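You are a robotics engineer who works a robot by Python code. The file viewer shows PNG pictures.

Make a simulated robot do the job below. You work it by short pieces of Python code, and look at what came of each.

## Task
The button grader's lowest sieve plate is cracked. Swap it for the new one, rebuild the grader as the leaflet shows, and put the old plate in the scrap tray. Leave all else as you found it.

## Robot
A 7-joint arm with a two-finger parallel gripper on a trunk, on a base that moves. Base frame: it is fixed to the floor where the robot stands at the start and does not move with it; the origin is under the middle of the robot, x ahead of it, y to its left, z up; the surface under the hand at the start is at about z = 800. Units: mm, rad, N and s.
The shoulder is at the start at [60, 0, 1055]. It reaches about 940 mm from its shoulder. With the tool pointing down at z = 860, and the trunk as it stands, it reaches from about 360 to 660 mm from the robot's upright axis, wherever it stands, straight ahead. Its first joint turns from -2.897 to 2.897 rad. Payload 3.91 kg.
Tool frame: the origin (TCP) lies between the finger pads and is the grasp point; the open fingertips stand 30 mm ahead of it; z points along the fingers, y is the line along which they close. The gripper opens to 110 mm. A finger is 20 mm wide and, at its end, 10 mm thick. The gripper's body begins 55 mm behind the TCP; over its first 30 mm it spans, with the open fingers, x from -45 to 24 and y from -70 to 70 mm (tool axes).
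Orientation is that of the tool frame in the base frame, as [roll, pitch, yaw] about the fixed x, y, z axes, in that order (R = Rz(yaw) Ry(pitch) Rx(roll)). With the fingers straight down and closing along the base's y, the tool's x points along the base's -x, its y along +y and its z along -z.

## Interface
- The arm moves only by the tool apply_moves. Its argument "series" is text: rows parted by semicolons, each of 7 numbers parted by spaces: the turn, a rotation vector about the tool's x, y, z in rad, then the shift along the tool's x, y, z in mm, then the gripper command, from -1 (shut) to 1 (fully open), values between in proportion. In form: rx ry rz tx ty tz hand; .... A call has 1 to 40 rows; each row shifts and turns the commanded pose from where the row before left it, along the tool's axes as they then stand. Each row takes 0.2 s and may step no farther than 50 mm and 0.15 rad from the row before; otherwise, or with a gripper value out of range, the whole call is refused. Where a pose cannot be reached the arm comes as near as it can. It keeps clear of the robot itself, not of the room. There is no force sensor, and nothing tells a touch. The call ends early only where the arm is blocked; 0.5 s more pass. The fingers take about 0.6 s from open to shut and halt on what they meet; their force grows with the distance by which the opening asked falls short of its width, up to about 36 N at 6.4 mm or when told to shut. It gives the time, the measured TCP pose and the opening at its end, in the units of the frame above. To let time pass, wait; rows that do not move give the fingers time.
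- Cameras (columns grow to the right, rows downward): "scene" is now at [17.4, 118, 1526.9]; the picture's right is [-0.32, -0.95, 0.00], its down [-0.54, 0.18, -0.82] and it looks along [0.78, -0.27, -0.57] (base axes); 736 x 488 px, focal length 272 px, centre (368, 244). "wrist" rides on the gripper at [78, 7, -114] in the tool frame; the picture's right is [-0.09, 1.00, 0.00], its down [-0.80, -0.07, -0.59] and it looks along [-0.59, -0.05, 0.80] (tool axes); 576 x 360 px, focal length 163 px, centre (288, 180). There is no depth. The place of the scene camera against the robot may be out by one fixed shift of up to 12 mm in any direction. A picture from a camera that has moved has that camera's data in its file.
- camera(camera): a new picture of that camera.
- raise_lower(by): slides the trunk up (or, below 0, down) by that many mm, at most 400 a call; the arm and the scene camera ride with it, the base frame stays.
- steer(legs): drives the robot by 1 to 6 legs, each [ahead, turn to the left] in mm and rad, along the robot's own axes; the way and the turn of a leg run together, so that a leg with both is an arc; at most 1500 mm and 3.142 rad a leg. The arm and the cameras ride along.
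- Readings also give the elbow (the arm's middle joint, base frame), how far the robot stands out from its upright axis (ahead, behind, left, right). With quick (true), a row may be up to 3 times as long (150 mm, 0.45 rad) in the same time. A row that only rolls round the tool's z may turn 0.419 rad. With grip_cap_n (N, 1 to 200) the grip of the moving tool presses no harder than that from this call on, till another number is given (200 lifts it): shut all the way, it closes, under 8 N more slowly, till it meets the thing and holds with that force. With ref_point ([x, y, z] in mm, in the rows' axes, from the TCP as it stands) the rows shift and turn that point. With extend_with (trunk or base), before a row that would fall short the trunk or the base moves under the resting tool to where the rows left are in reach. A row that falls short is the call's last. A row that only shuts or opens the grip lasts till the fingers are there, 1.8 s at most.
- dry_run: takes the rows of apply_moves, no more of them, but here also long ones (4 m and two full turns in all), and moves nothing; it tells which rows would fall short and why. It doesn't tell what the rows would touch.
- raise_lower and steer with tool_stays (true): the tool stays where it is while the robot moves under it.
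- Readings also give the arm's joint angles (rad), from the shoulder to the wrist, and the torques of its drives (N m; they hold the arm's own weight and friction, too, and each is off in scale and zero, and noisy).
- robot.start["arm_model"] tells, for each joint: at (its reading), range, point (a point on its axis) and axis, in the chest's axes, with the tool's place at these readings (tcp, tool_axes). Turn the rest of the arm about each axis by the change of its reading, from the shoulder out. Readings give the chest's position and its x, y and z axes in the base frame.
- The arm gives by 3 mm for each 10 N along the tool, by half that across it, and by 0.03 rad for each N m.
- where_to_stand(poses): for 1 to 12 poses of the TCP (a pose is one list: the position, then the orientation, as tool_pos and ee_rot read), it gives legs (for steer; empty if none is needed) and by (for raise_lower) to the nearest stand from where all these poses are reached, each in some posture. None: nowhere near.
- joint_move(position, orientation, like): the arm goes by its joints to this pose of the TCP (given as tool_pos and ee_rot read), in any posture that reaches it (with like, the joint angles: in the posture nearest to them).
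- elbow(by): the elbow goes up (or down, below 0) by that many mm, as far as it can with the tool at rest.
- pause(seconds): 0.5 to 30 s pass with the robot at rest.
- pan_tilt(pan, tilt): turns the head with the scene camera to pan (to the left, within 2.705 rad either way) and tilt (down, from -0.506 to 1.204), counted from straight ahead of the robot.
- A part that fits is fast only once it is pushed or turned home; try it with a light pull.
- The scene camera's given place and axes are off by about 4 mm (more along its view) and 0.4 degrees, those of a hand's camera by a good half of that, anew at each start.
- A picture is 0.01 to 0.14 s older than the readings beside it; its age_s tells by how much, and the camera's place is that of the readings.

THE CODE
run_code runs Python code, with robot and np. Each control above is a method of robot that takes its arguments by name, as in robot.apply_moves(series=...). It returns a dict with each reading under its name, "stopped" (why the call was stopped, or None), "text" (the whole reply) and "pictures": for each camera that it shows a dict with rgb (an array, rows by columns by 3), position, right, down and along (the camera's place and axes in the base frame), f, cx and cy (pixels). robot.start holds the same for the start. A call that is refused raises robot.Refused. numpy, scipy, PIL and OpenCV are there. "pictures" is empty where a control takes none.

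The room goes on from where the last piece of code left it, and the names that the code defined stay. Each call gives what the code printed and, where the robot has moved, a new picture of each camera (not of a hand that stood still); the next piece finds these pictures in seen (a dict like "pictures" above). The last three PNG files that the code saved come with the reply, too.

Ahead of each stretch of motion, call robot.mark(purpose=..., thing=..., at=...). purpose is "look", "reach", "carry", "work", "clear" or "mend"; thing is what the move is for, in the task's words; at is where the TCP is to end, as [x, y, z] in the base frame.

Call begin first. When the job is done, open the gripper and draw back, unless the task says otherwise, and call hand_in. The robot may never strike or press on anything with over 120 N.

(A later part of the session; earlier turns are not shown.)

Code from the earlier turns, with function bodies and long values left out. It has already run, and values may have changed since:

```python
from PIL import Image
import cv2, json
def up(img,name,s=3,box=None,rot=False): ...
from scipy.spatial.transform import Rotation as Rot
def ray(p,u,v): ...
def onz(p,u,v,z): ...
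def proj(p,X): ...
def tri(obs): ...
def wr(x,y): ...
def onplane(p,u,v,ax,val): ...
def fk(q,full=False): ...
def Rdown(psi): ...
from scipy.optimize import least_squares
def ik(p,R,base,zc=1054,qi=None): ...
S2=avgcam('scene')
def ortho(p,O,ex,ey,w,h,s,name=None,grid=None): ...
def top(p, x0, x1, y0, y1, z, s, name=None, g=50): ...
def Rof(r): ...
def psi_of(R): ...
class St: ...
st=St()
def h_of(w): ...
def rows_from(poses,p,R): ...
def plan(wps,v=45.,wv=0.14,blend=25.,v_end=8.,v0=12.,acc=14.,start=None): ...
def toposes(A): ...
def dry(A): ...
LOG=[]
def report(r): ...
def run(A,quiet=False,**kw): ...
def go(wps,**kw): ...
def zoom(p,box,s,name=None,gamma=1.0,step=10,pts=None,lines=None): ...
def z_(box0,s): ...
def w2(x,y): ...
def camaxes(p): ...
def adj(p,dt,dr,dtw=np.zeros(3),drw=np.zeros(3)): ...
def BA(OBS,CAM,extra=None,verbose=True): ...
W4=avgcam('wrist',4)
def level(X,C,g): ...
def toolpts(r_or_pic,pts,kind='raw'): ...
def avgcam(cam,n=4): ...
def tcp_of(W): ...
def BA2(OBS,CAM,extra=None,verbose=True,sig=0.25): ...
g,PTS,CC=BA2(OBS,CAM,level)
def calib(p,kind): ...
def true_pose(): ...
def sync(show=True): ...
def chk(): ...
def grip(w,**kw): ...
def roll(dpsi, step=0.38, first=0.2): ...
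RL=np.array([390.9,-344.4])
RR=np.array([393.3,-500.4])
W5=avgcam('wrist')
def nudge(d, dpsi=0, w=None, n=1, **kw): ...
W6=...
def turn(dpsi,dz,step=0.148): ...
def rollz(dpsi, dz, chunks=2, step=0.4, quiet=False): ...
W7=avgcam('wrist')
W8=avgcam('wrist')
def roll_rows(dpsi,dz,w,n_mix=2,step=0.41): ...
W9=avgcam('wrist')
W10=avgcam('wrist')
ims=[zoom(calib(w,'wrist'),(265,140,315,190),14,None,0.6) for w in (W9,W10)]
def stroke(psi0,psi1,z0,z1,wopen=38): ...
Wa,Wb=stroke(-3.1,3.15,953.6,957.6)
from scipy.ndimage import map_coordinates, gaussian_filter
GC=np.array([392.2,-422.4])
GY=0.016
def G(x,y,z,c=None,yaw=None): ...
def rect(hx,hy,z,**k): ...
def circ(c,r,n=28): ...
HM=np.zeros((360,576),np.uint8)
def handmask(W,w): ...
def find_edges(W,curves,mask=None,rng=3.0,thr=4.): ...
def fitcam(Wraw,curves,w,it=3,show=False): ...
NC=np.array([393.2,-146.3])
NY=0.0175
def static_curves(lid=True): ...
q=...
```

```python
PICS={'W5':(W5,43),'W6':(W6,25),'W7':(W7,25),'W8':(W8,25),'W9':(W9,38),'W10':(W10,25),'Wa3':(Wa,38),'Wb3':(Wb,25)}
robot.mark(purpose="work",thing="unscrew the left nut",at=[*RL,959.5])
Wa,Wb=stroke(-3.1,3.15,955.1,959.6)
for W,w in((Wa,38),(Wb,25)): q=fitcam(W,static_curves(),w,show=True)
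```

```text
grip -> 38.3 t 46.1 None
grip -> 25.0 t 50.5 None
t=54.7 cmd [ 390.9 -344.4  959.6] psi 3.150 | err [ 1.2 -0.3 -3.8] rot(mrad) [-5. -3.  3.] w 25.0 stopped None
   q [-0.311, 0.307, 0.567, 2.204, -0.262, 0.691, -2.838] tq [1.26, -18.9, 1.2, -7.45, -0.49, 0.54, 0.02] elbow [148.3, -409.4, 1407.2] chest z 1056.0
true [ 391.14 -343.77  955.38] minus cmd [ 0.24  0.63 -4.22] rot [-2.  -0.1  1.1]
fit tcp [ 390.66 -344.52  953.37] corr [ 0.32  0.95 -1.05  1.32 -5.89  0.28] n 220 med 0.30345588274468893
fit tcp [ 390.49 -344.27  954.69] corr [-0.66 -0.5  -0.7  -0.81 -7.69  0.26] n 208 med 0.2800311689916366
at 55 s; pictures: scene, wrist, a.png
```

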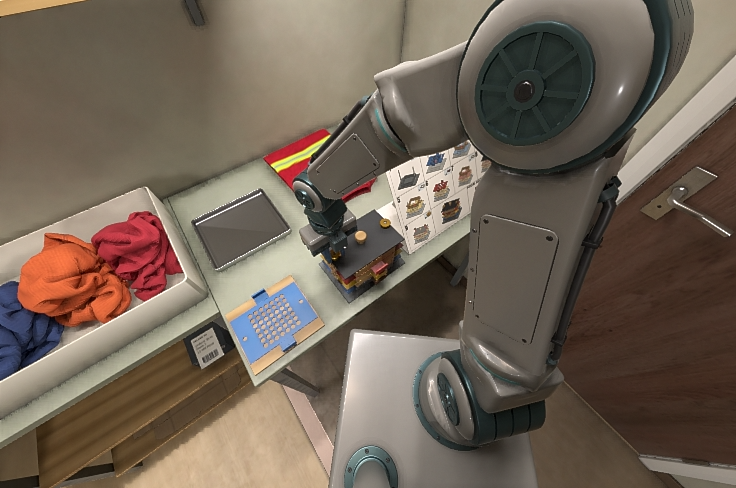

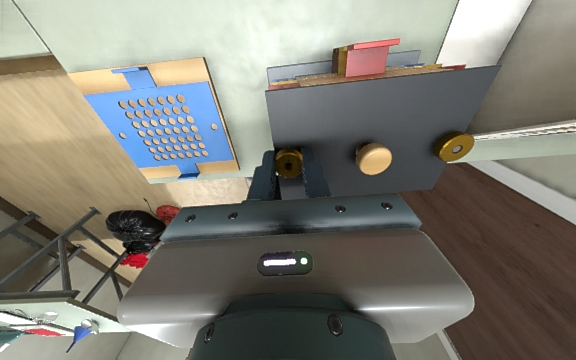

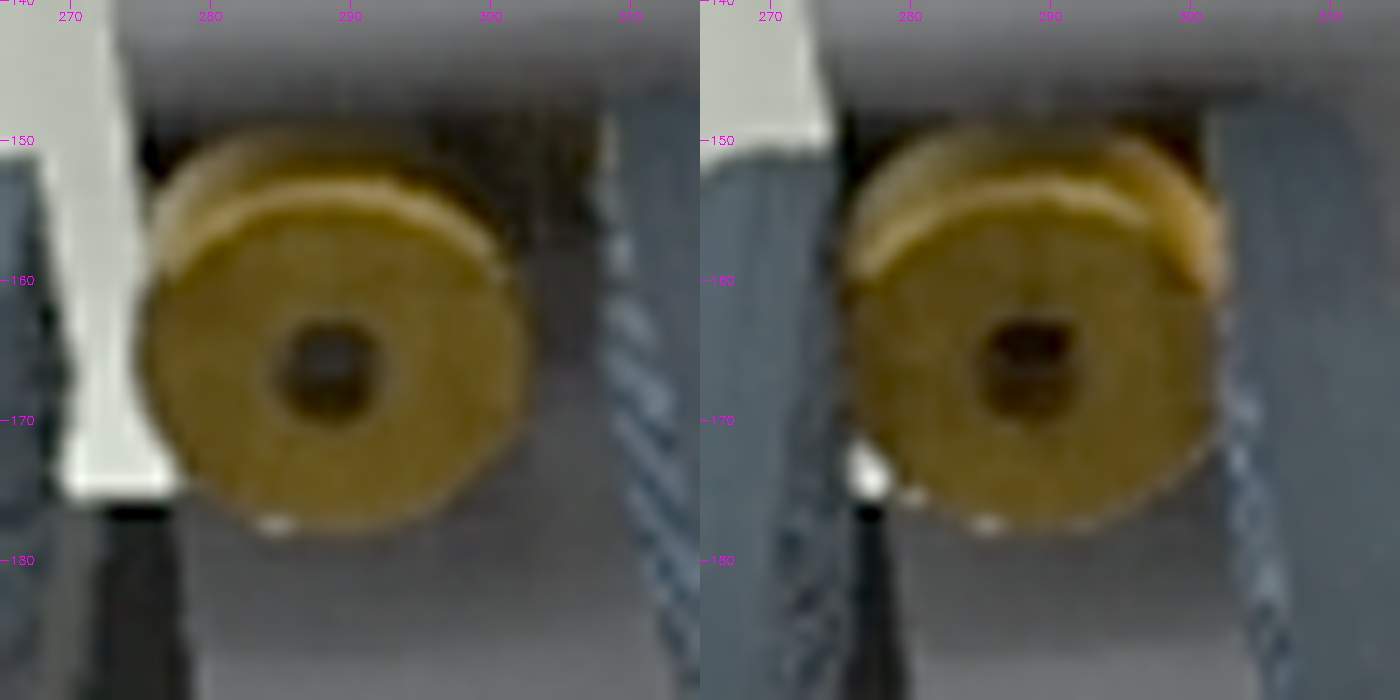

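```python
PICS.update({'Wa4':(Wa,38),'Wb4':(Wb,25)})
robot.mark(purpose="work",thing="unscrew the left nut",at=[*RL,959])
Wa,Wb=stroke(-3.15,3.2,955.8,959.0)
for W,w in((Wa,38),(Wb,25)): q=fitcam(W,static_curves(),w,show=True)
S5=avgcam('scene');_=zoom(S5,(305,210,385,290),14,'b.png')
```

```text
grip -> 38.1 t 55.5 None
grip -> 25.2 t 60.1 None
t=64.1 cmd [ 390.9 -344.4  959. ] psi 3.200 | err [ 1.5 -0.3  0.1] rot(mrad) [-8. -0.  9.] w 25.2 stopped None
   q [-0.293, 0.309, 0.593, 2.197, -0.276, 0.705, -2.878] tq [-0.06, -14.71, 1.23, -4.84, -0.03, 0.17, 0.1] elbow [145.7, -413.6, 1406.4] chest z 1056.5
true [ 392.38 -343.64  958.51] minus cmd [ 1.48  0.76 -0.49] rot [-7.8  0.2  7.4]
fit tcp [ 391.67 -344.2   954.77] corr [-0.61 -1.15 -0.26 -2.04 -7.99  0.7 ] n 220 med 0.2779880366749826
fit tcp [ 391.23 -343.44  958.26] corr [-1.16  0.19 -0.24  0.59 -4.36  0.2 ] n 210 med 0.29881314329327824
at 64 s; pictures: scene, wrist, a.png, b.png
```

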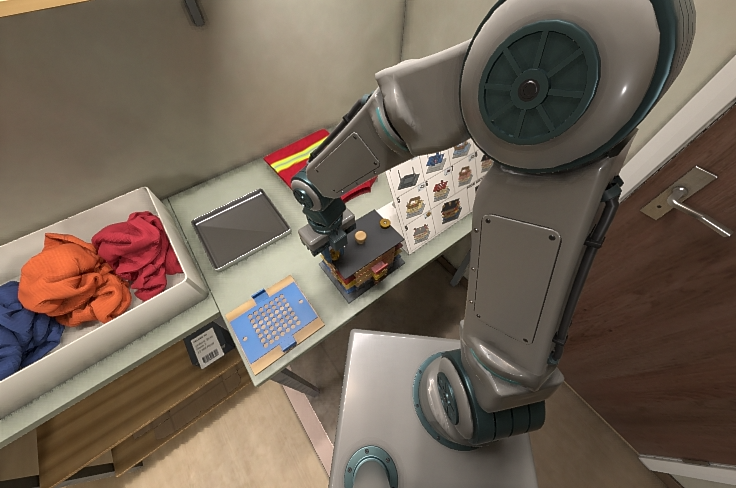

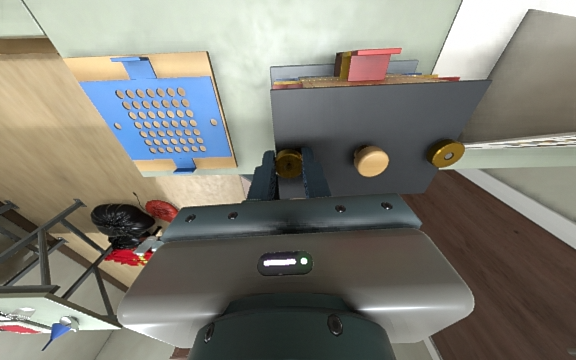

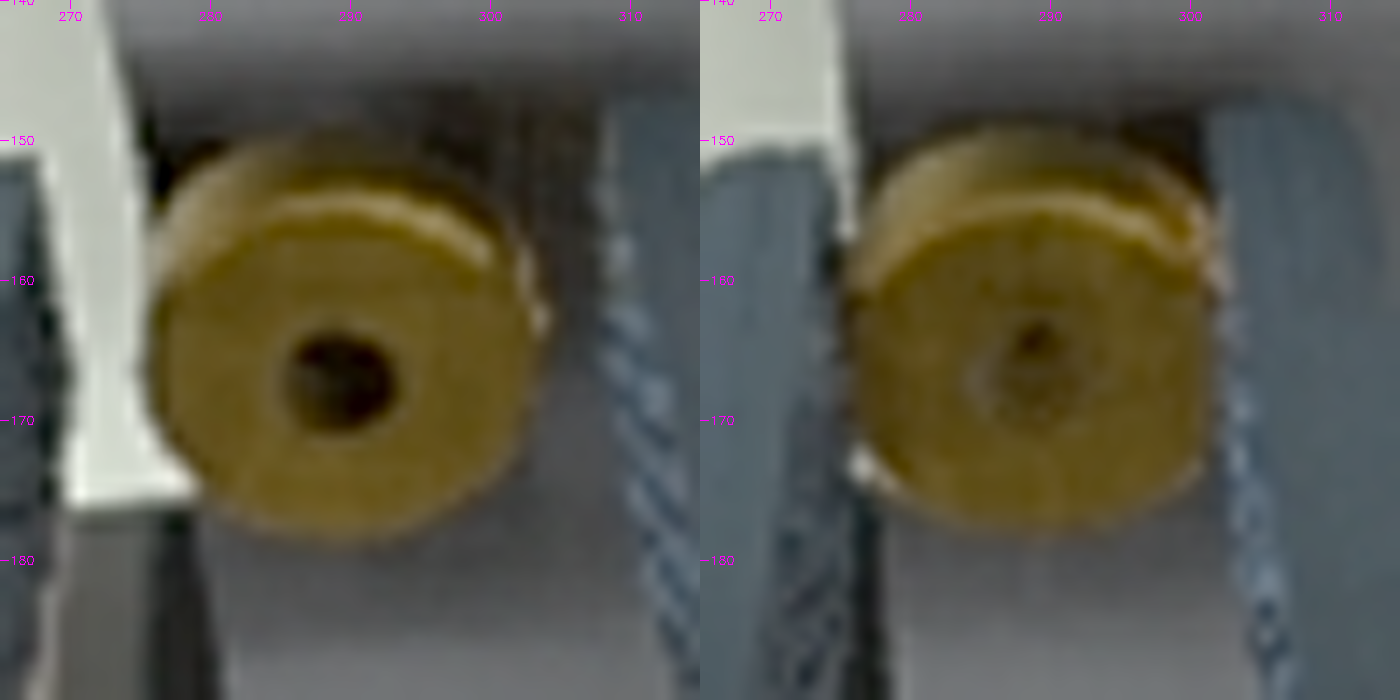

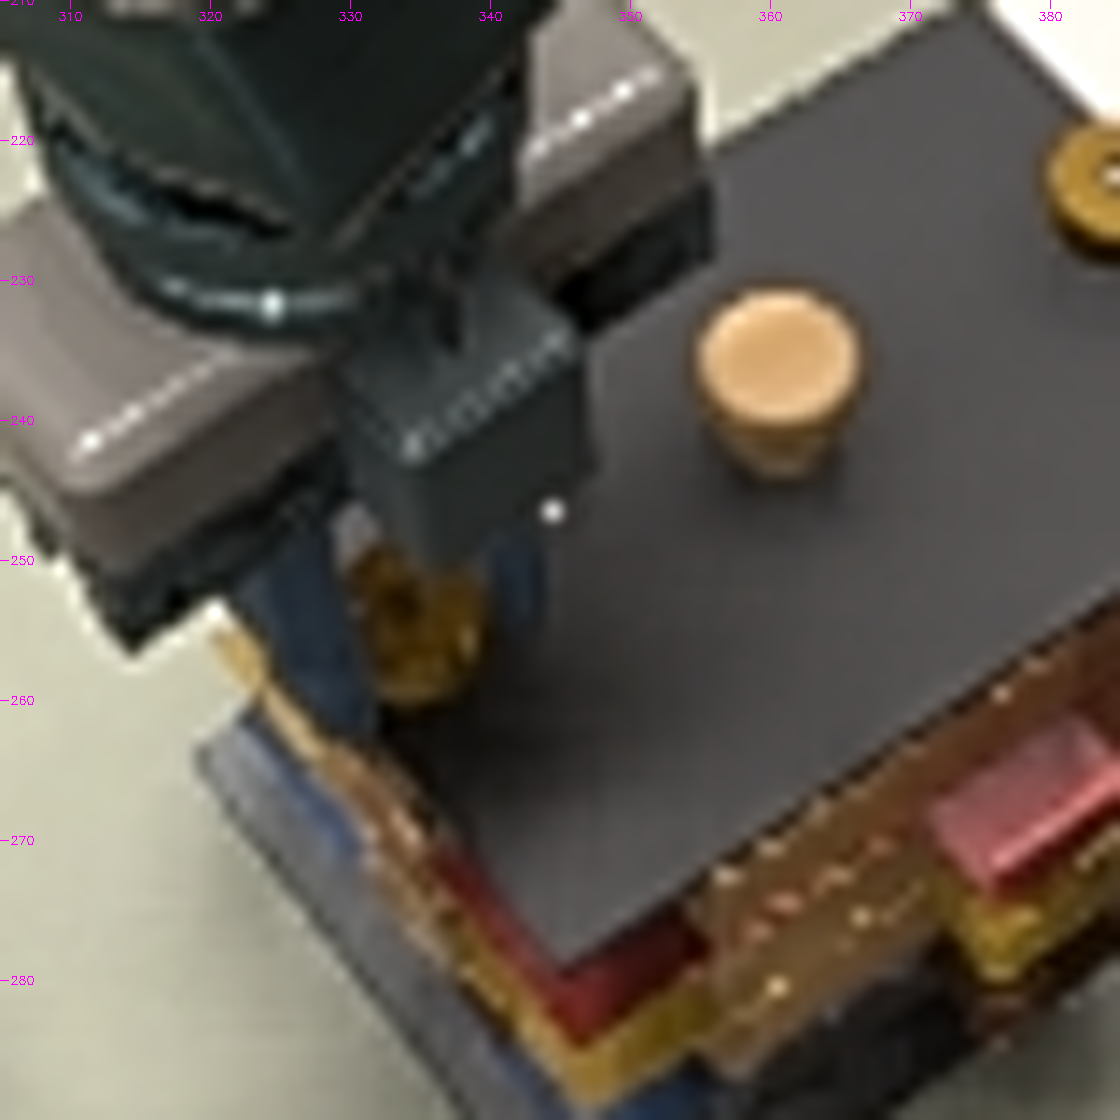

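```python
PICS.update({'Wa5':(Wa,38),'Wb5':(Wb,25)})
NUT1=np.array([415.,-270.]);NUT2=np.array([350.,-270.])
robot.mark(purpose="carry",thing="left nut, to the table",at=[*NUT1,826])
r=go([(*RL,968,3.15,0)],v=6,v0=4,v_end=6,wv=0.05)
Wc=avgcam('wrist');q=fitcam(Wc,static_curves(),25,show=True)
assert q['tcp'][2]>965
A=plan([(*RL,985,2.6,0),(*NUT1,965,0.0,0),(*NUT1,890,-1.571,0),(*NUT1,838,-1.571,0,20)],blend=[20,40,20],wv=0.148)
print(len(A));r=run(A)
Wd=avgcam('wrist');_=zoom(calib(Wd,'wrist'),(180,60,400,220),7,'a.png',0.7)
```

```text
t=65.0 cmd [ 390.9 -344.4  968. ] psi 3.150 | err [ 1.7 -2.3 -0.7] rot(mrad) [-5. -1.  2.] w 25.2 stopped None
   q [-0.286, 0.286, 0.592, 2.192, -0.251, 0.726, -2.852] tq [-0.44, -13.65, 0.95, -5.07, -0.22, 0.02, 0.1] elbow [140.6, -413.7, 1411.2] chest z 1056.5
fit tcp [ 390.65 -345.98  967.  ] corr [-1.19 -0.   -2.11  1.25 -8.23 -0.26] n 226 med 0.27753960635798525
36
t=72.6 cmd [ 415. -270.  838.] psi -1.571 | err [ 1.7 -2.8  2.1] rot(mrad) [-2. -1.  2.] w 25.2 stopped None
   q [-1.18, 0.606, -0.234, 2.133, 0.312, 0.435, 1.522] tq [0.48, -19.27, -0.38, -3.7, 0.07, 0.0, 0.03] elbow [237.1, -273.6, 1348.1] chest z 1056.2
at 73 s; pictures: scene, wrist, a.png
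```

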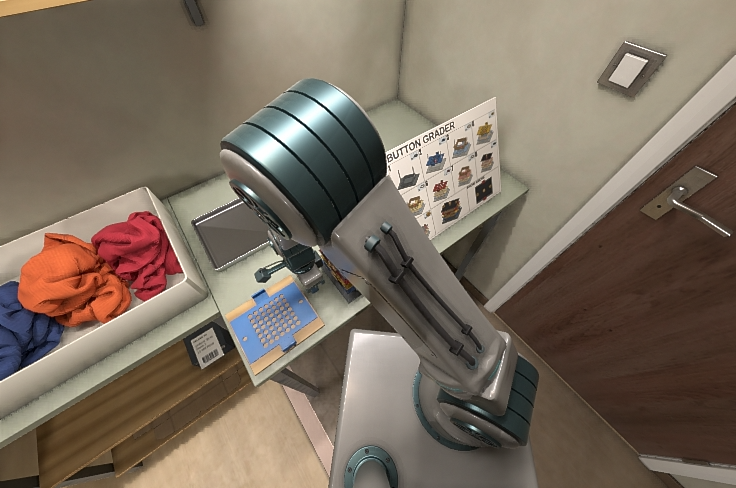

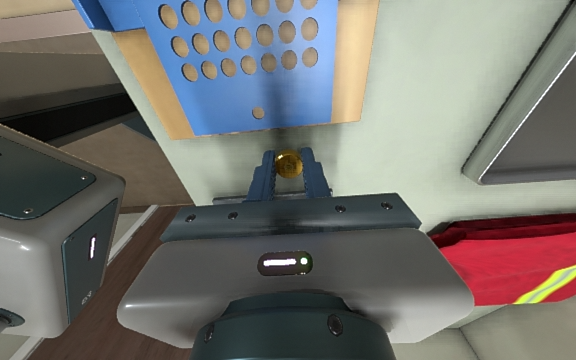

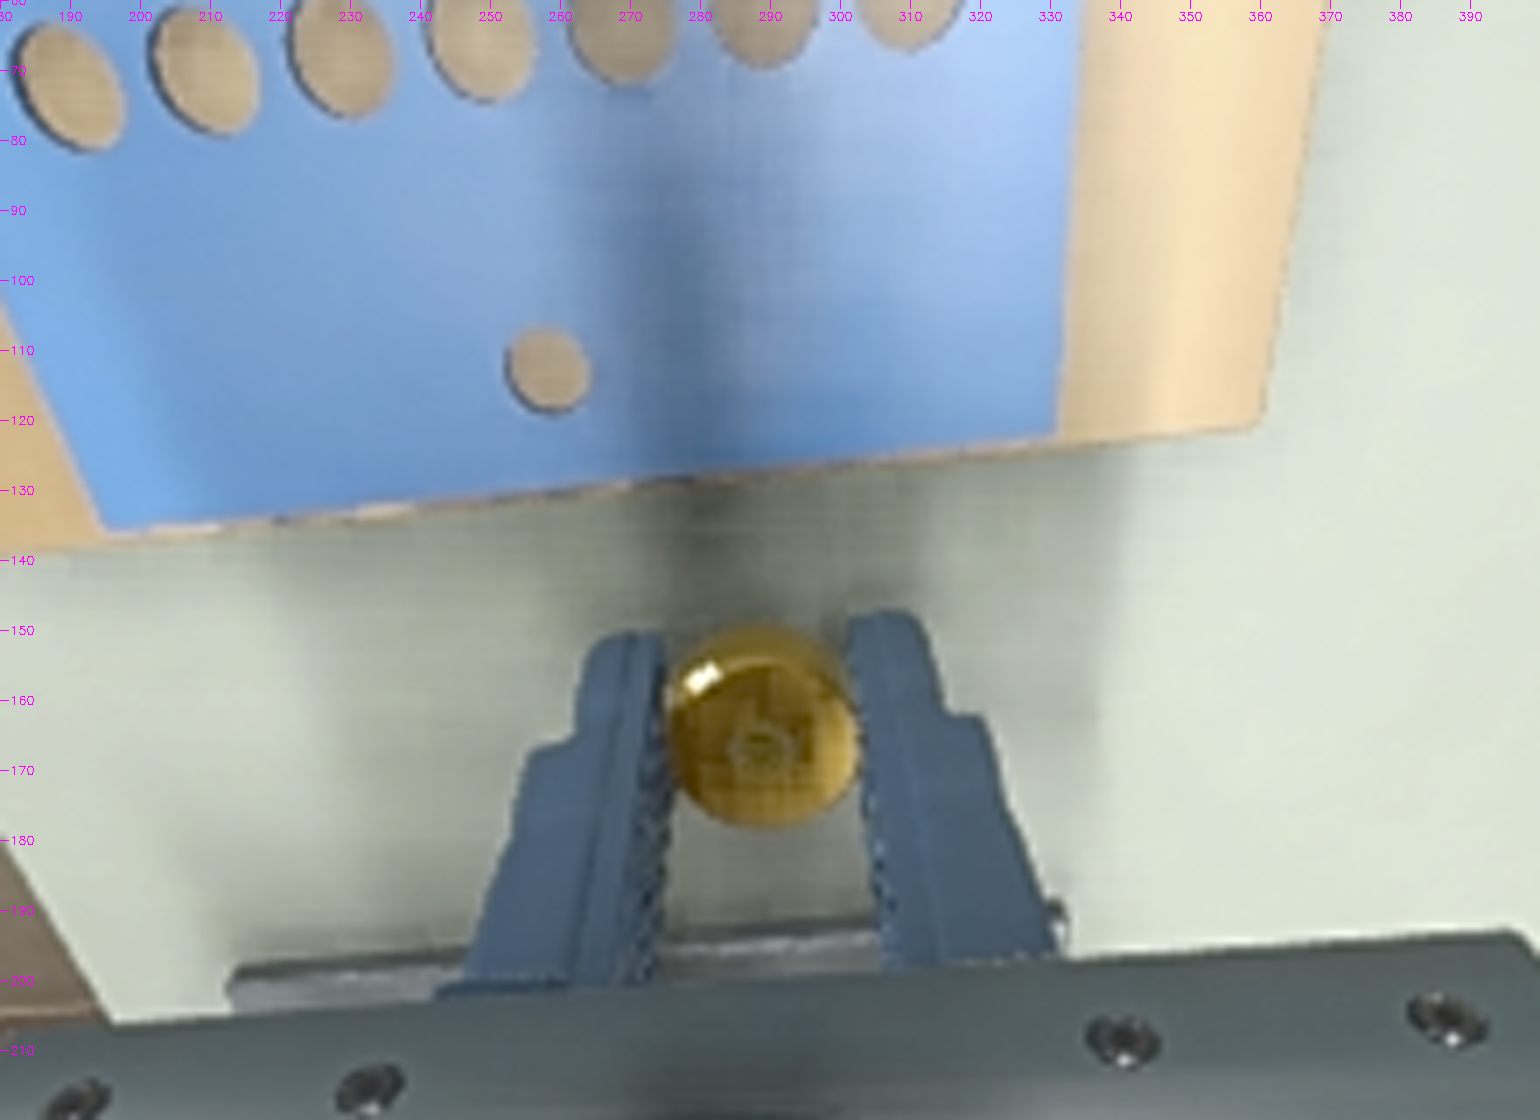

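```python
PICS['Wd']=(Wd,25)
r=go([(*NUT1,824.5,-1.571,0)],v=6,v0=5,v_end=3)
We=avgcam('wrist');chk()
q=fitcam(Wd,static_curves(False),25,show=True);q=fitcam(We,static_curves(False),25,show=True)
_=zoom(calib(We,'wrist'),(225,120,355,210),11,'a.png',0.7)
```

```text
t=73.4 cmd [ 415.  -270.   824.5] psi -1.571 | err [ 1.4 -2.9  5.7] rot(mrad) [ 1. -2.  0.] w 25.2 stopped None
   q [-1.166, 0.63, -0.22, 2.129, 0.323, 0.414, 1.511] tq [0.06, -13.96, 0.0, -3.12, 0.16, -0.57, 0.08] elbow [245.0, -276.6, 1342.4] chest z 1054.5
true [ 416.06 -271.72  828.74] minus cmd [ 1.06 -1.72  4.24] rot [-1.8 -0.8  2.4]
fit tcp [ 416.53 -270.16  836.44] corr [ 0.62  1.01 -2.33  0.09 -0.91  1.08] n 57 med 0.24081104400416184
fit tcp [ 416.15 -270.51  827.29] corr [ 0.09  1.22 -1.44 -0.18 -7.08  1.33] n 57 med 0.19791470495204475
at 73 s; pictures: scene, wrist, a.png
```

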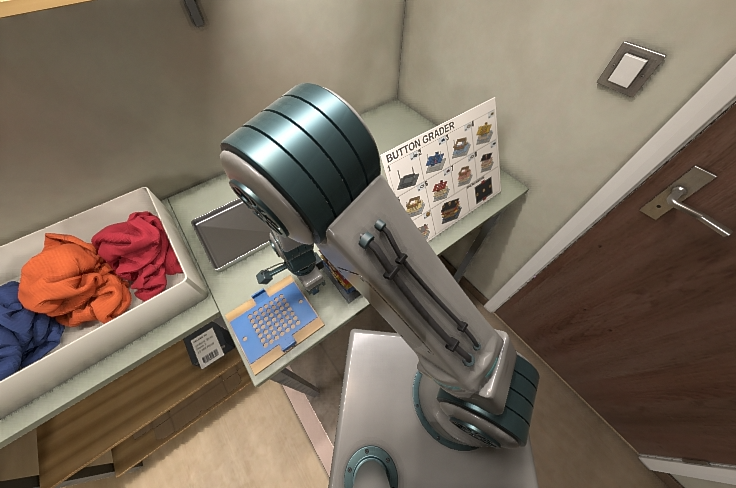

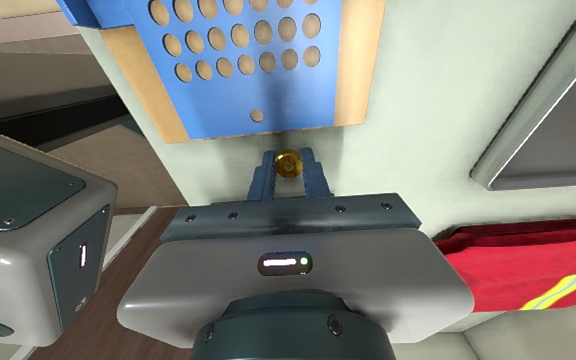

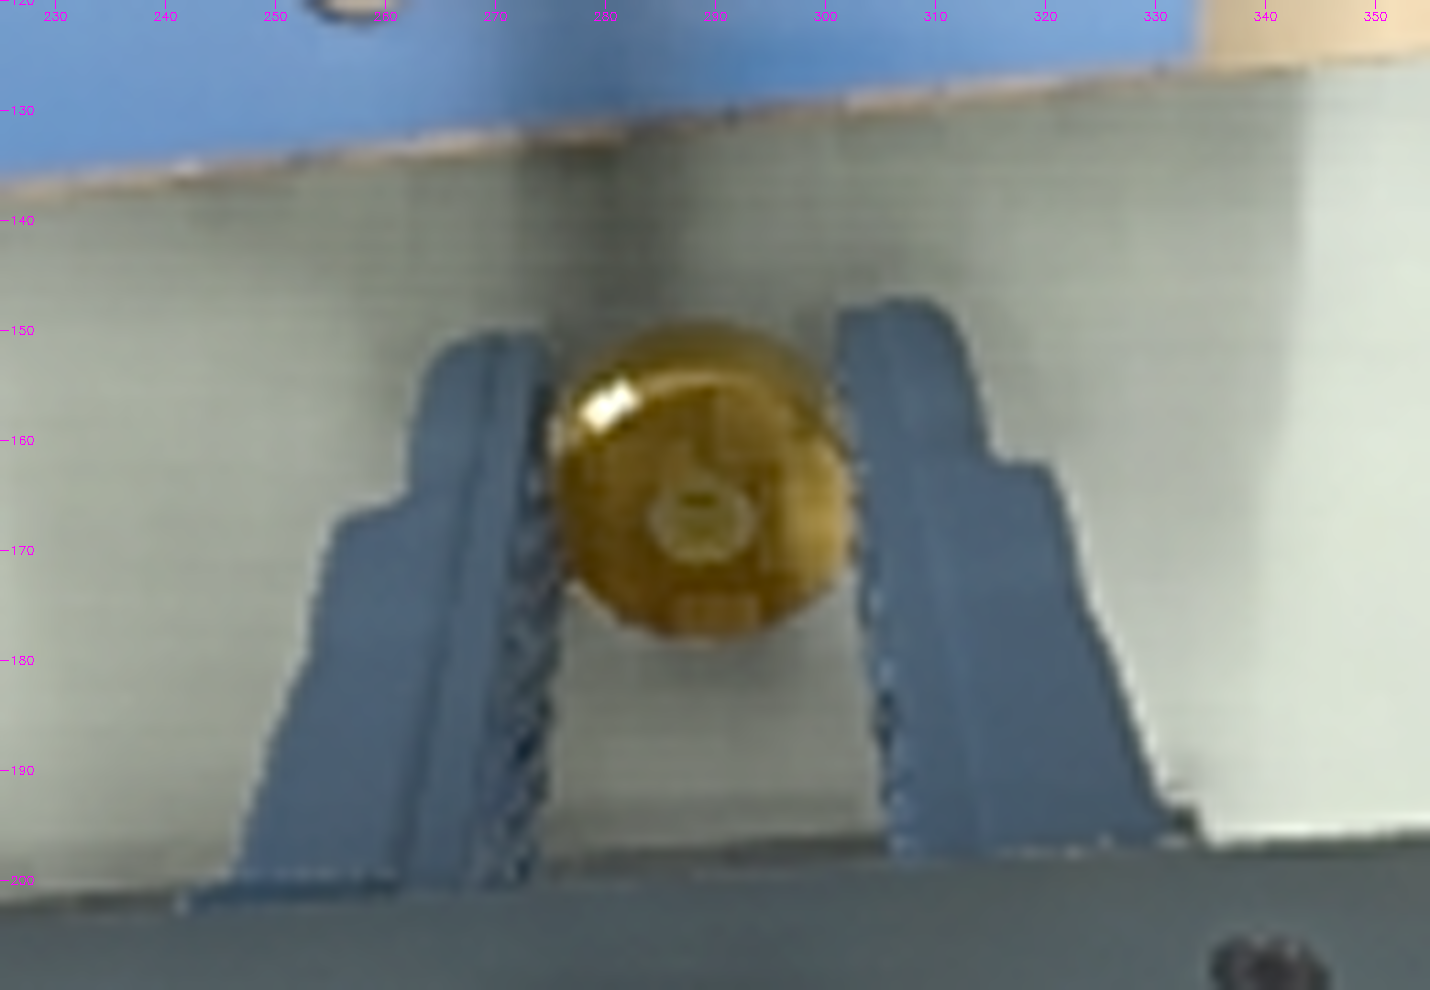

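```python
PICS['We']=(We,25)
Se=calib(avgcam('scene'),'scene')
pt=np.array([416.3,-271.5,829.]);Rt=Rdown(-1.571)
_=zoom(Se,(240,240,340,310),14,'a.png',0.8,pts=[pt+Rt@np.array(x,float) for x in [(78,7,-114),(100,7,-114),(100,7,-140),(0,0,30),(24,62,-55),(24,-62,-55)]])
for p_,ps,w,rr in LOG+[(st.p,st.psi,0,st.last)]:
    x,y,h=rr['robot x, y, heading'];d=np.array(rr['tool_pos'][:2])-[x,y]
    print(round(ps,2),rr['stands out'],'tcp ahead,left',d@[np.cos(h),np.sin(h)],d@[-np.sin(h),np.cos(h)],'camdir rel',round((ps+np.pi-h+np.pi)%(2*np.pi)-np.pi,2))
```

```text
-0.5 [408.0, 254.0, 258.0, 258.0] tcp ahead,left 355.7710716776483 60.42015025914481 camdir rel -2.89
-2.75 [386.0, 254.0, 375.0, 258.0] tcp ahead,left 323.6814221636175 283.4043523768434 camdir rel 1.14
-2.75 [387.0, 254.0, 374.0, 258.0] tcp ahead,left 324.90482468228595 281.94720232372066 camdir rel 1.14
-2.75 [387.0, 254.0, 374.0, 258.0] tcp ahead,left 324.5441849257376 281.7473549669786 camdir rel 1.14
3.15 [413.0, 254.0, 351.0, 258.0] tcp ahead,left 325.21196400675893 280.5923350108954 camdir rel 0.76
-1.57 [352.0, 254.0, 437.0, 258.0] tcp ahead,left 292.4020784608171 351.058861890416 camdir rel 2.32
-1.57 [353.0, 254.0, 436.0, 258.0] tcp ahead,left 292.25101341229725 350.7810501715924 camdir rel 2.32
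-1.57 [353.0, 254.0, 436.0, 258.0] tcp ahead,left 292.25101341229725 350.7810501715924 camdir rel 2.32
at 73 s; pictures: a.png
```

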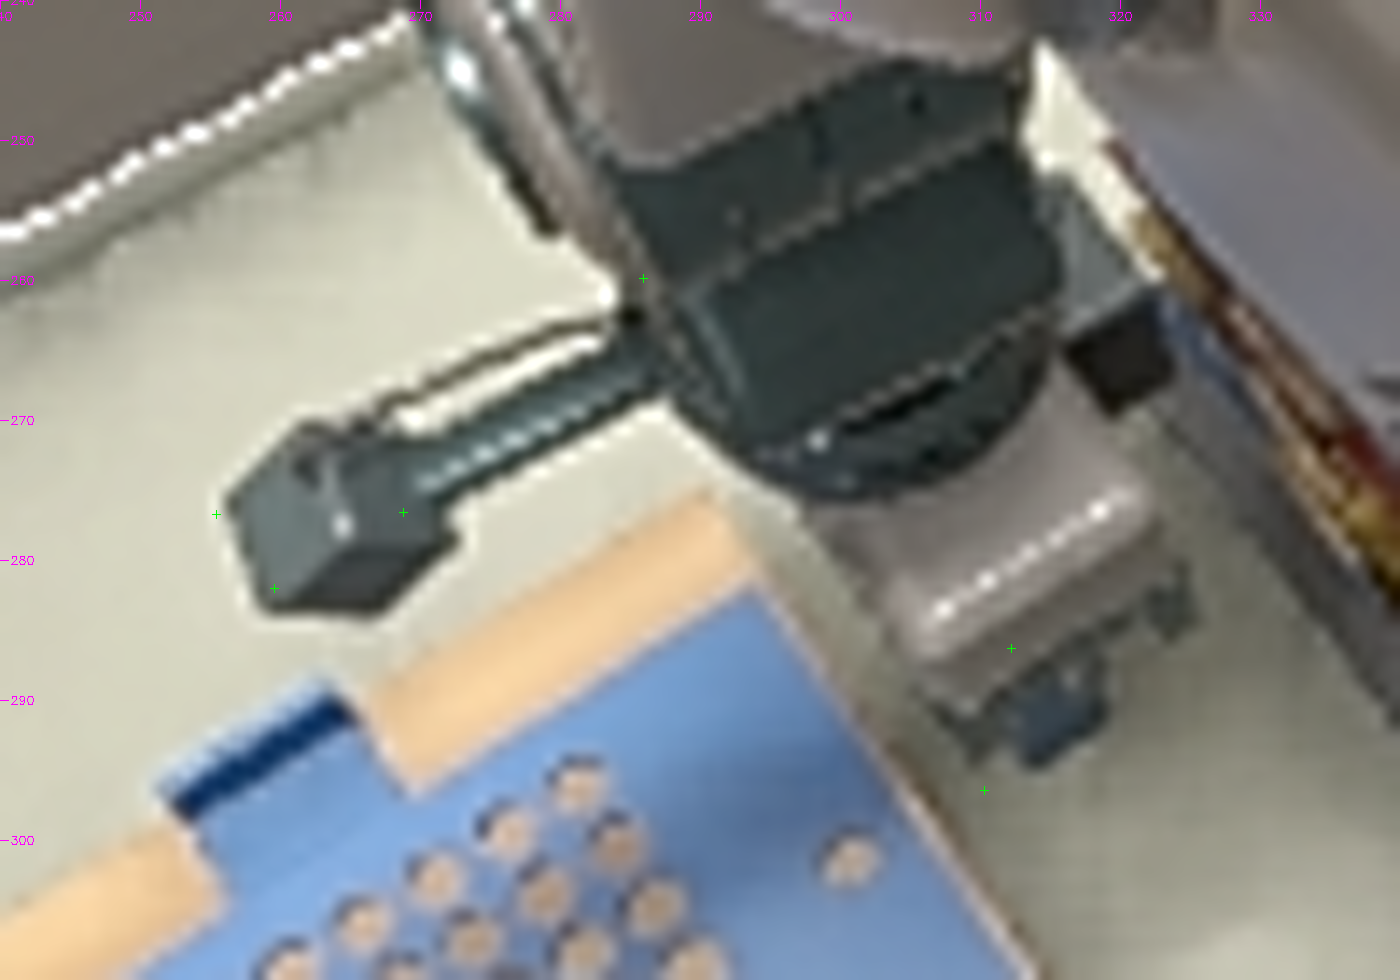

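```python
robot.mark(purpose="clear",thing="left nut",at=[*NUT1,860])
nudge([0,0,3.0],w=0,quiet=True);grip(40)
robot.mark(purpose="reach",thing="right nut of the grader",at=[*RR,972])
A=plan([(*NUT1,900,-1.571,42),(410,-280,1000,-2.1,42),(*RR,1000,-3.4,42),(*RR,972,-3.4,42,20)],blend=[20,45,18],wv=0.148)
print(len(A),dry(A));r=run(A)
Wf=avgcam('wrist');q=fitcam(Wf,static_curves(),42,show=True)
_=zoom(calib(Wf,'wrist'),(200,90,400,220),8,'a.png',0.7,pts=[PTS['rodR'],PTS['knob'],PTS['lidFR'],PTS['lidNR']])
Sf=avgcam('scene');_=zoom(Sf,(290,190,420,310),10,'b.png')
```

```text
grip -> 40.3 t 74.5 None
17 every row is in reach
t=78.3 cmd [ 393.3 -500.4  972. ] psi -3.400 | err [ 3.7 -2.5  2.5] rot(mrad) [ 1. -0.  3.] w 41.8 stopped None
   q [-1.131, 0.401, -0.852, 2.103, 0.417, 0.812, 2.677] tq [-0.43, -15.07, -1.51, -5.06, -0.08, 0.0, 0.07] elbow [178.2, -331.2, 1395.7] chest z 1054.7
fit tcp [ 394.5  -502.91  972.43] corr [ 0.35 -0.09 -0.5   0.58 -9.83  1.53] n 183 med 0.2199155103218188
at 78 s; pictures: scene, wrist, a.png, b.png
```

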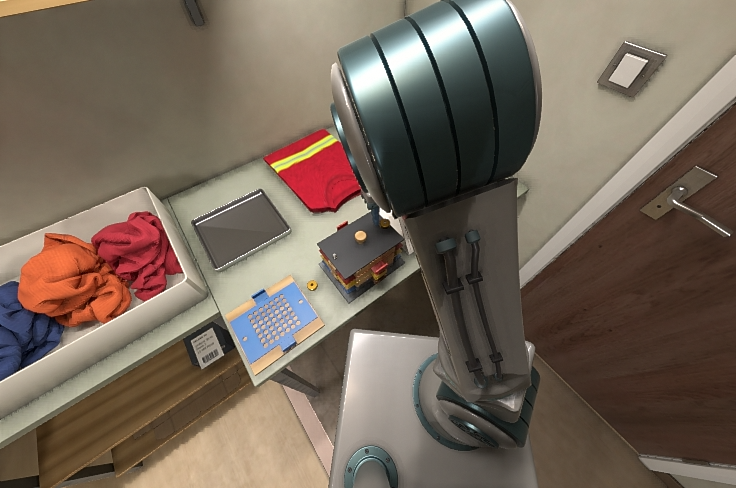

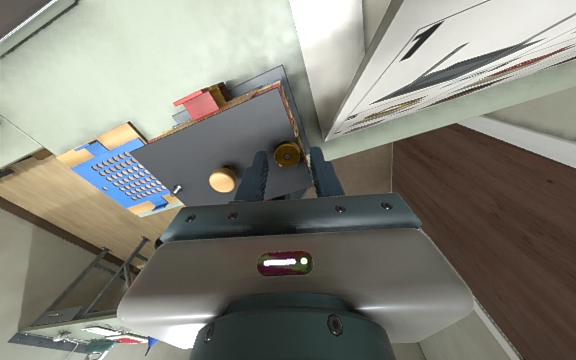

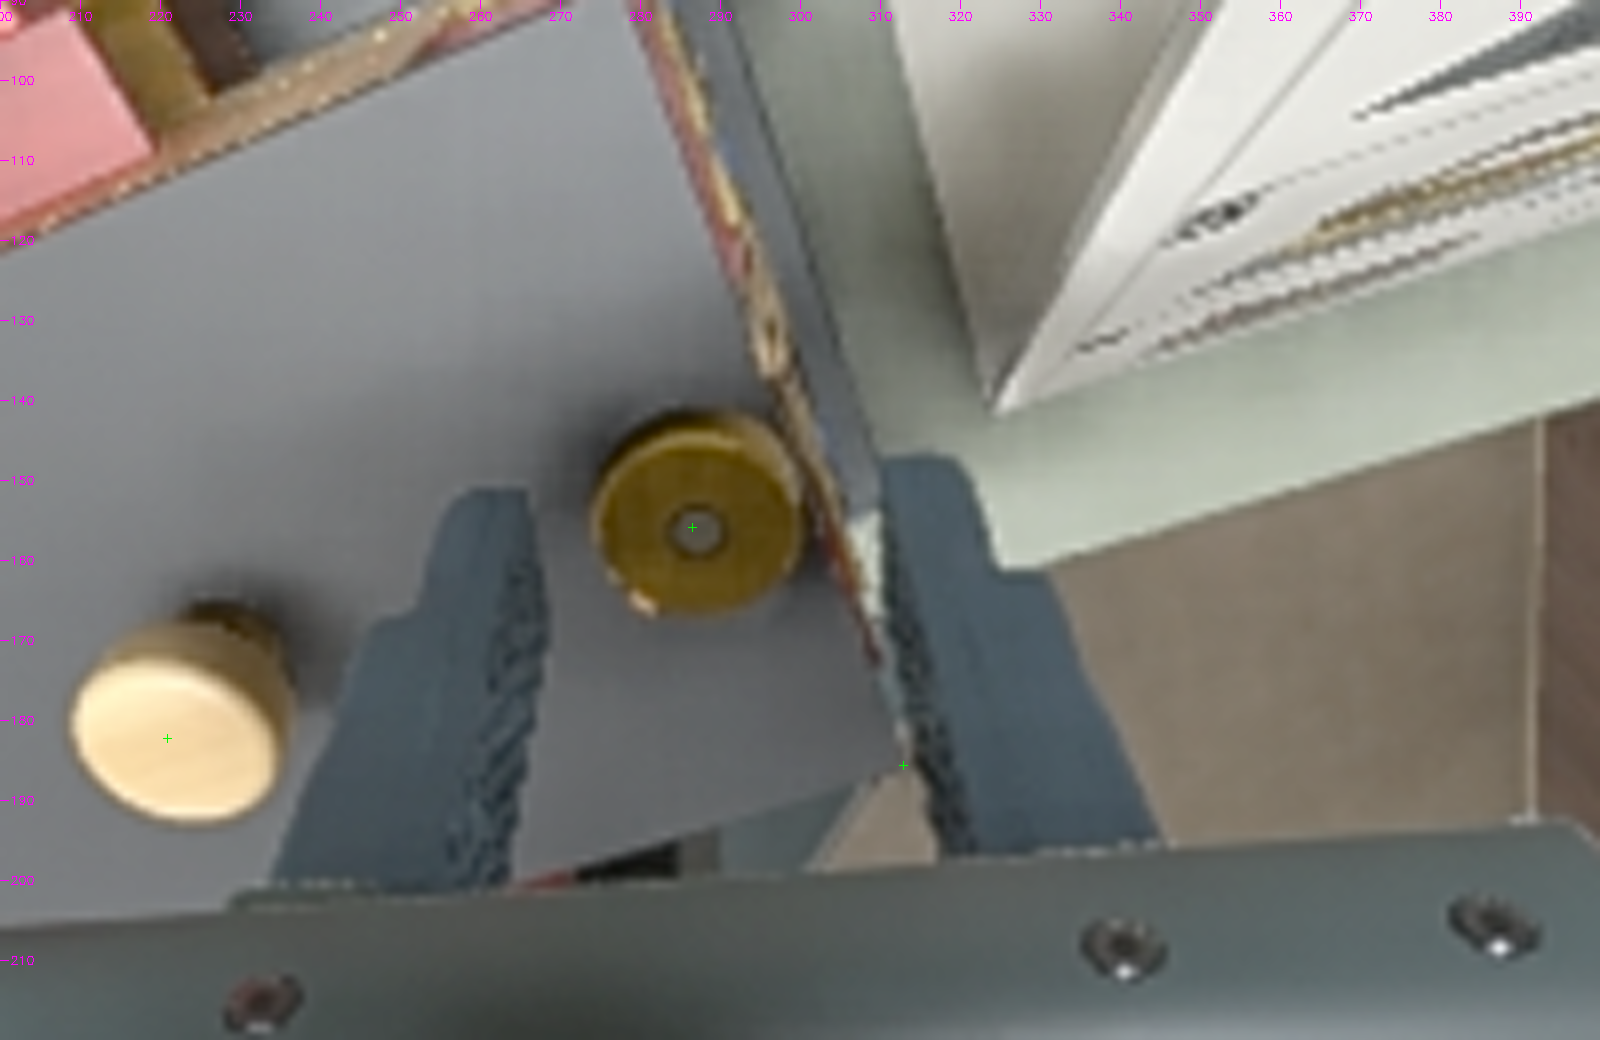

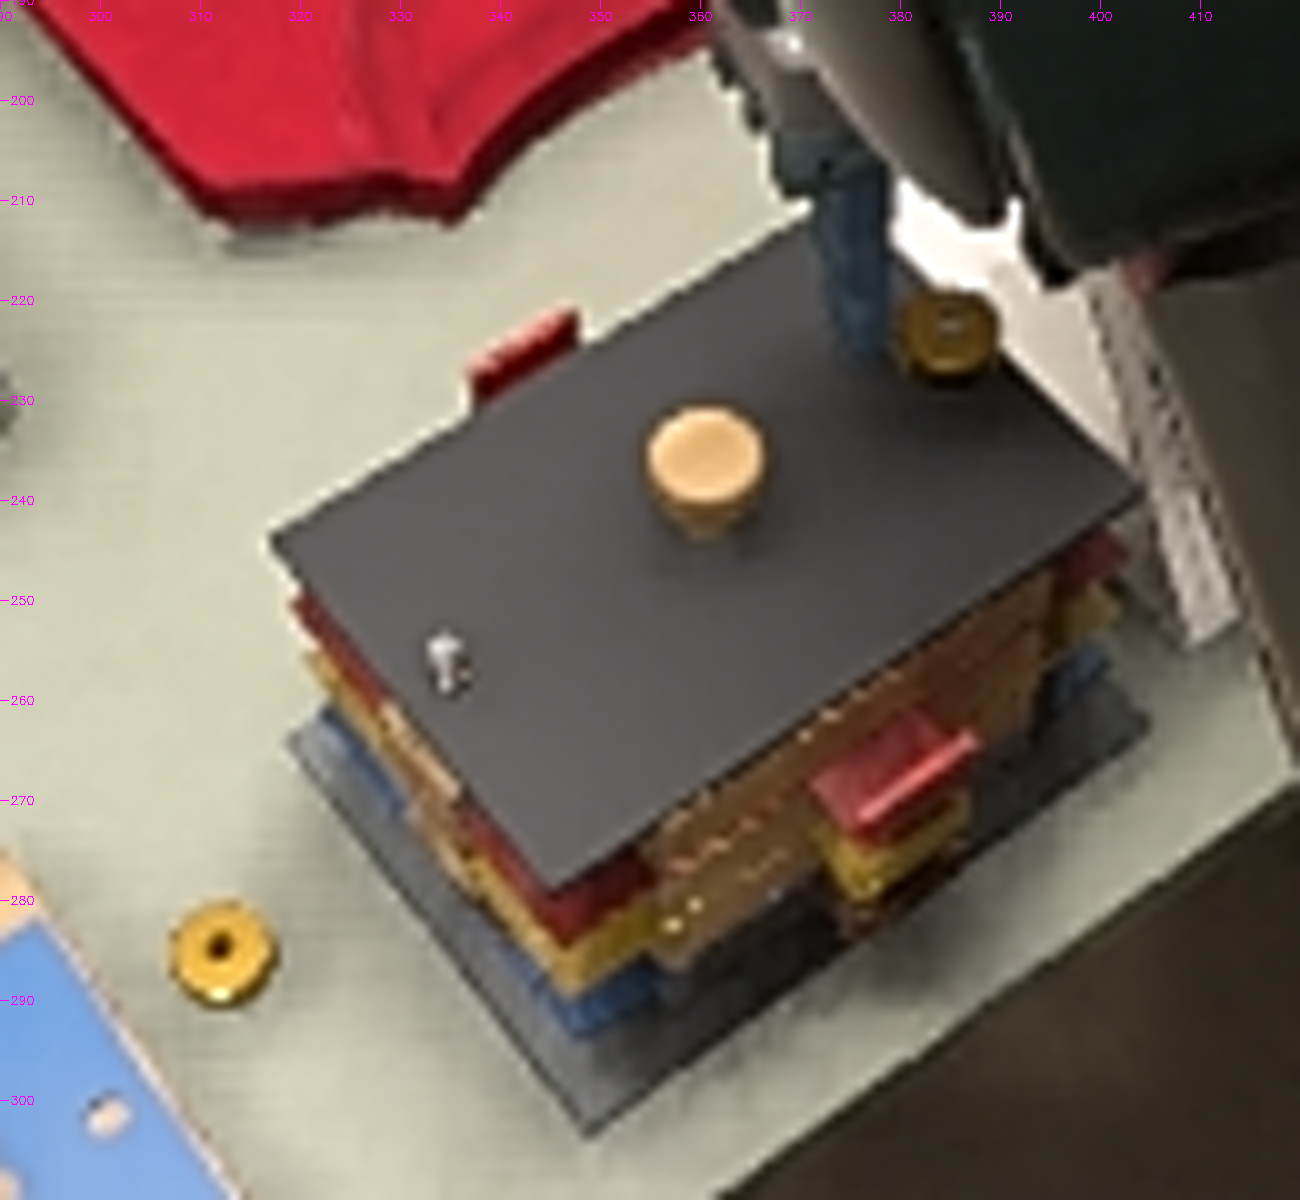

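```python
PICS['Wf']=(Wf,42)
def rel(W,u,v,dz):
    # offset (base axes) from the TCP of the point seen at (u,v) that lies dz below the TCP
    p_,R_=tcp_of(W);X=onz(calib(W,'wrist'),u,v,p_[2]-dz);return X-p_
p_,R_=tcp_of(W7);print('axis px at 18',proj(calib(W7,'wrist'),p_+R_@[0,0,18.3]))
off=rel(Wf,200+697/8,90+532/8,973.0-932.7);print('nut from tcp',off)
def rebase(p):  # the hand is really at p: carry on from there
    st.p=np.array(p,float)
rebase([RR[0]-off[0],RR[1]-off[1],973.2])
robot.mark(purpose="reach",thing="right nut of the grader",at=[*RR,950.5])
go([(*RR,962,-3.4,40),(*RR,950.5,-3.4,38)],v=12,v_end=4,blend=5)
Wg=avgcam('wrist');q=fitcam(Wg,static_curves(),38,show=True)
p_,R_=tcp_of(Wg);_=zoom(calib(Wg,'wrist'),(255,130,325,200),14,'a.png',0.7,pts=[p_+R_@[0,0,18.3]])
```

```text
axis px at 18 [288.72 165.59]
nut from tcp [ -1.63   2.17 -40.3 ]
t=79.4 cmd [ 393.3 -500.4  950.5] psi -3.400 | err [ 1.6 -0.6  1.8] rot(mrad) [ 1.  1. -2.] w 37.7 stopped None
   q [-1.103, 0.442, -0.813, 2.126, 0.466, 0.759, 2.642] tq [-0.58, -15.71, -1.59, -4.6, -0.04, 0.04, 0.09] elbow [192.7, -331.3, 1386.7] chest z 1054.6
fit tcp [ 394.54 -499.96  950.87] corr [ -0.13   0.49  -0.67  -0.76 -10.76   1.13] n 162 med 0.182873523282986
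at 80 s; pictures: scene, wrist, a.png
```

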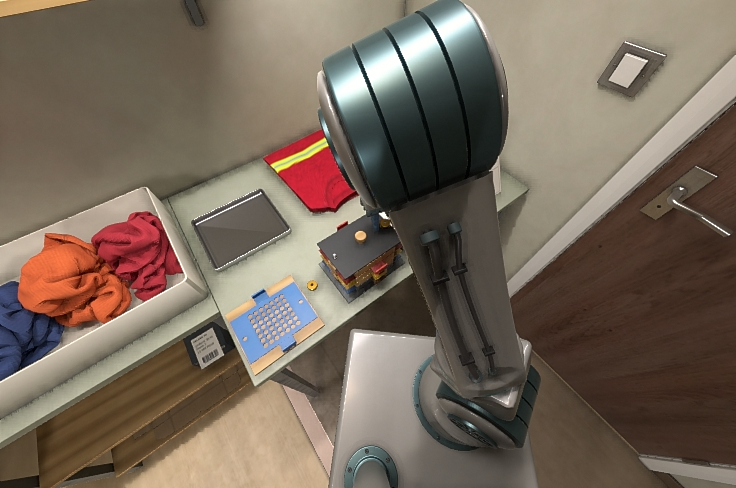

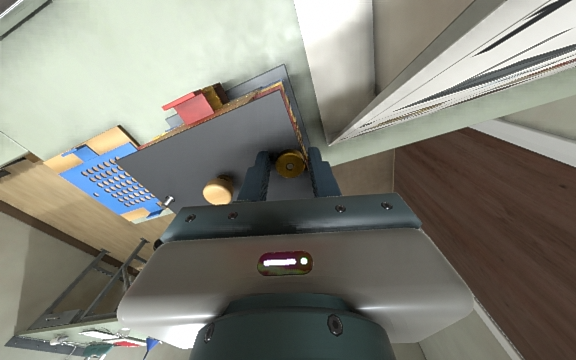

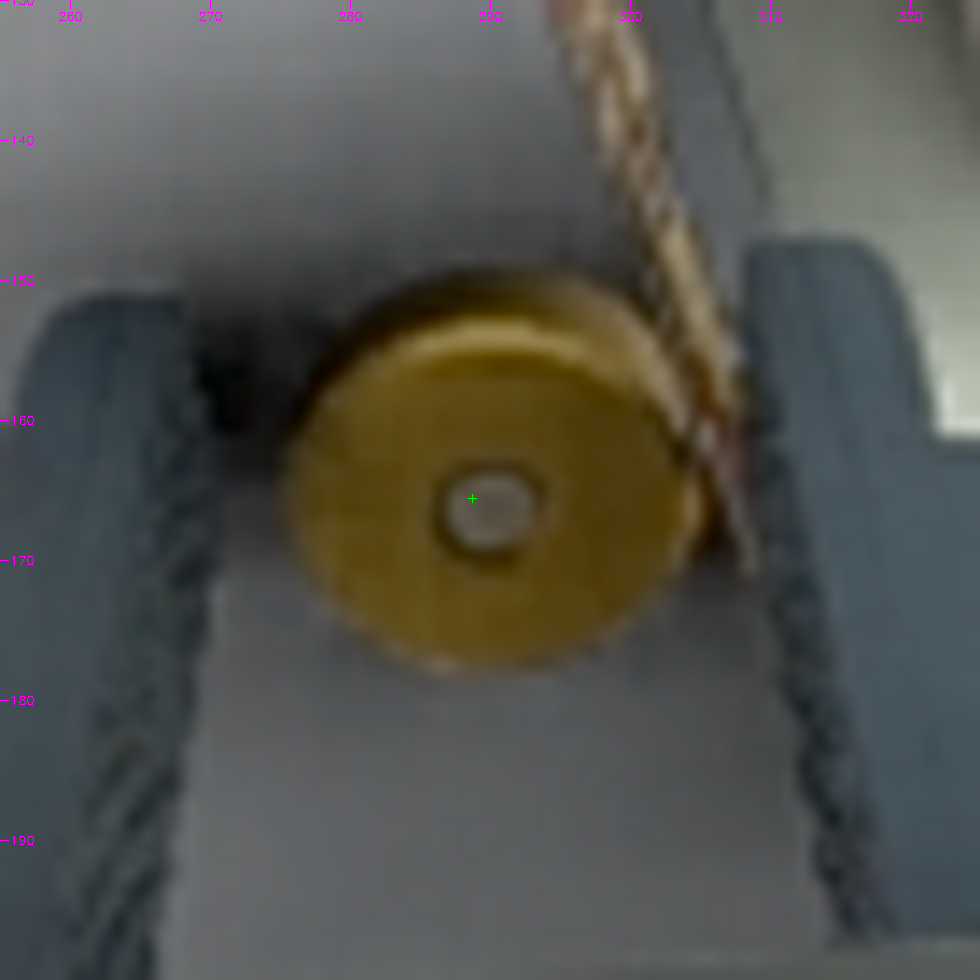

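```python
PICS['Wg']=(Wg,38)
_=zoom(calib(Wg,'wrist'),(280,0,576,200),4,'b.png',lines=[np.linspace(PTS['leafBL'],PTS['leafTL'],30)[:-1]])
off=rel(Wg,290.0,166.6,18.6);print(off)
rebase([RR[0]-off[0],RR[1]-off[1],951.3])
print(robot.dry_run(series=';'.join(roll_rows(6.3,1.5,38)))['text'])
```

```text
[ -1.73  -0.7  -18.6 ]
every row is in reach
at 80 s; pictures: scene, wrist, b.png
```

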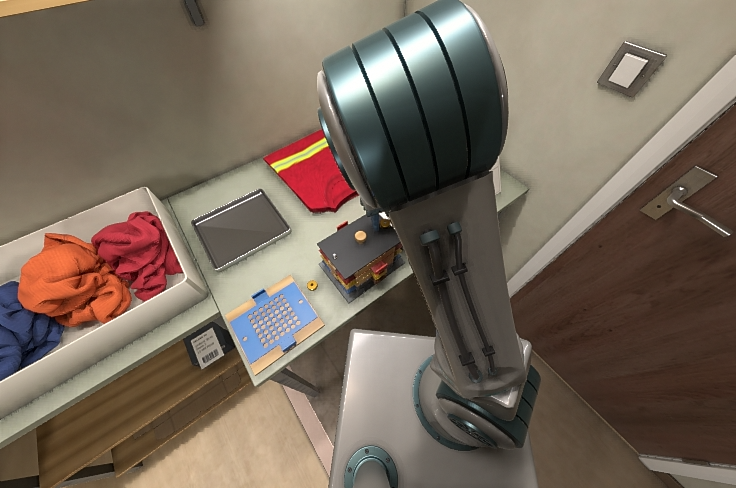

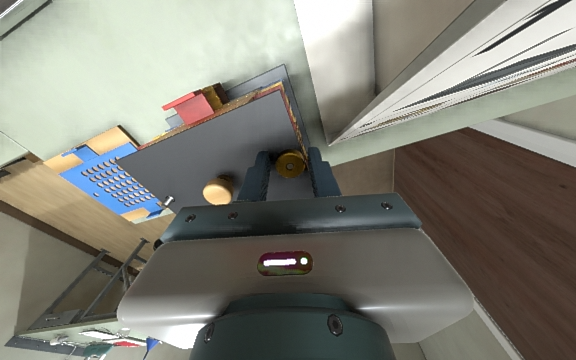

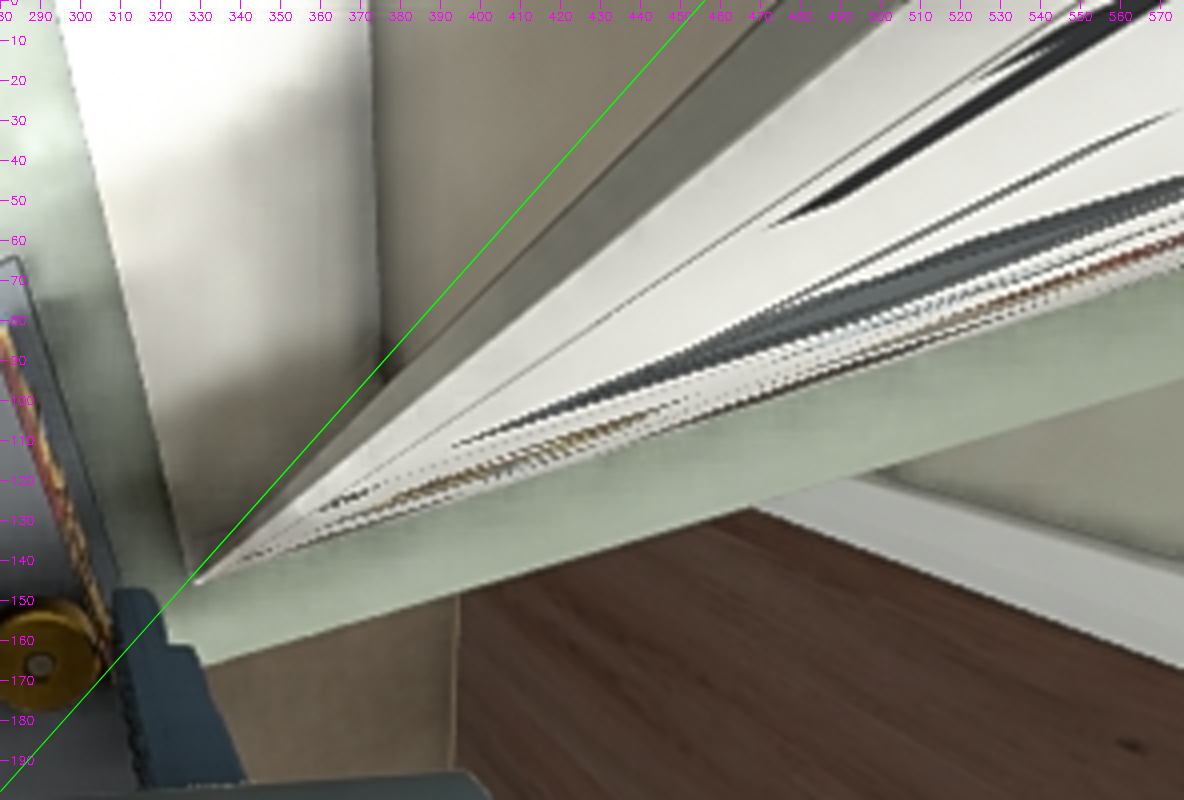

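```python
for uv in [(507,0),(400,86)]: print(onplane(calib(Wg,'wrist'),*uv,1,-552.5))
go([(*RR,950.5,-3.4,34)],quiet=True)
grip(0)
robot.mark(purpose="work",thing="unscrew the right nut",at=[*RR,952])
rollz(5.75,1.6,chunks=3);chk()
Wh=avgcam('wrist');q=fitcam(Wh,static_curves(),25,show=True)
Sh=avgcam('scene');print('leaflet change',np.abs(Sh['rgb'][100:135,480:500].astype(float)-S2['rgb'][100:135,480:500]).mean())
```

```text
[ 467.71 -552.5  1037.17]
[ 455.82 -552.5  1015.93]
grip -> 25.8 t 80.7 None
t=84.5 cmd [ 393.3 -500.4  952.1] psi 2.350 | err [1.6 0.  1.2] rot(mrad) [ -7. -10.  -1.] w 25.1 stopped None
   q [-0.012, 0.346, 0.469, 2.14, -0.248, 0.695, -2.449] tq [-1.45, -14.17, 2.27, -2.9, 0.92, 2.0, 0.11] elbow [139.6, -464.8, 1401.7] chest z 1054.0
true [ 394.15 -499.79  953.34] minus cmd [0.85 0.61 1.24] rot [ -6.8 -11.1   2. ]
fit tcp [ 394.84 -500.2   953.14] corr [ 0.69 -0.41 -0.2  -0.09  0.71 -0.77] n 50 med 0.27444361986736104
leaflet change 47.495714285714286
at 84 s; pictures: scene, wrist
```

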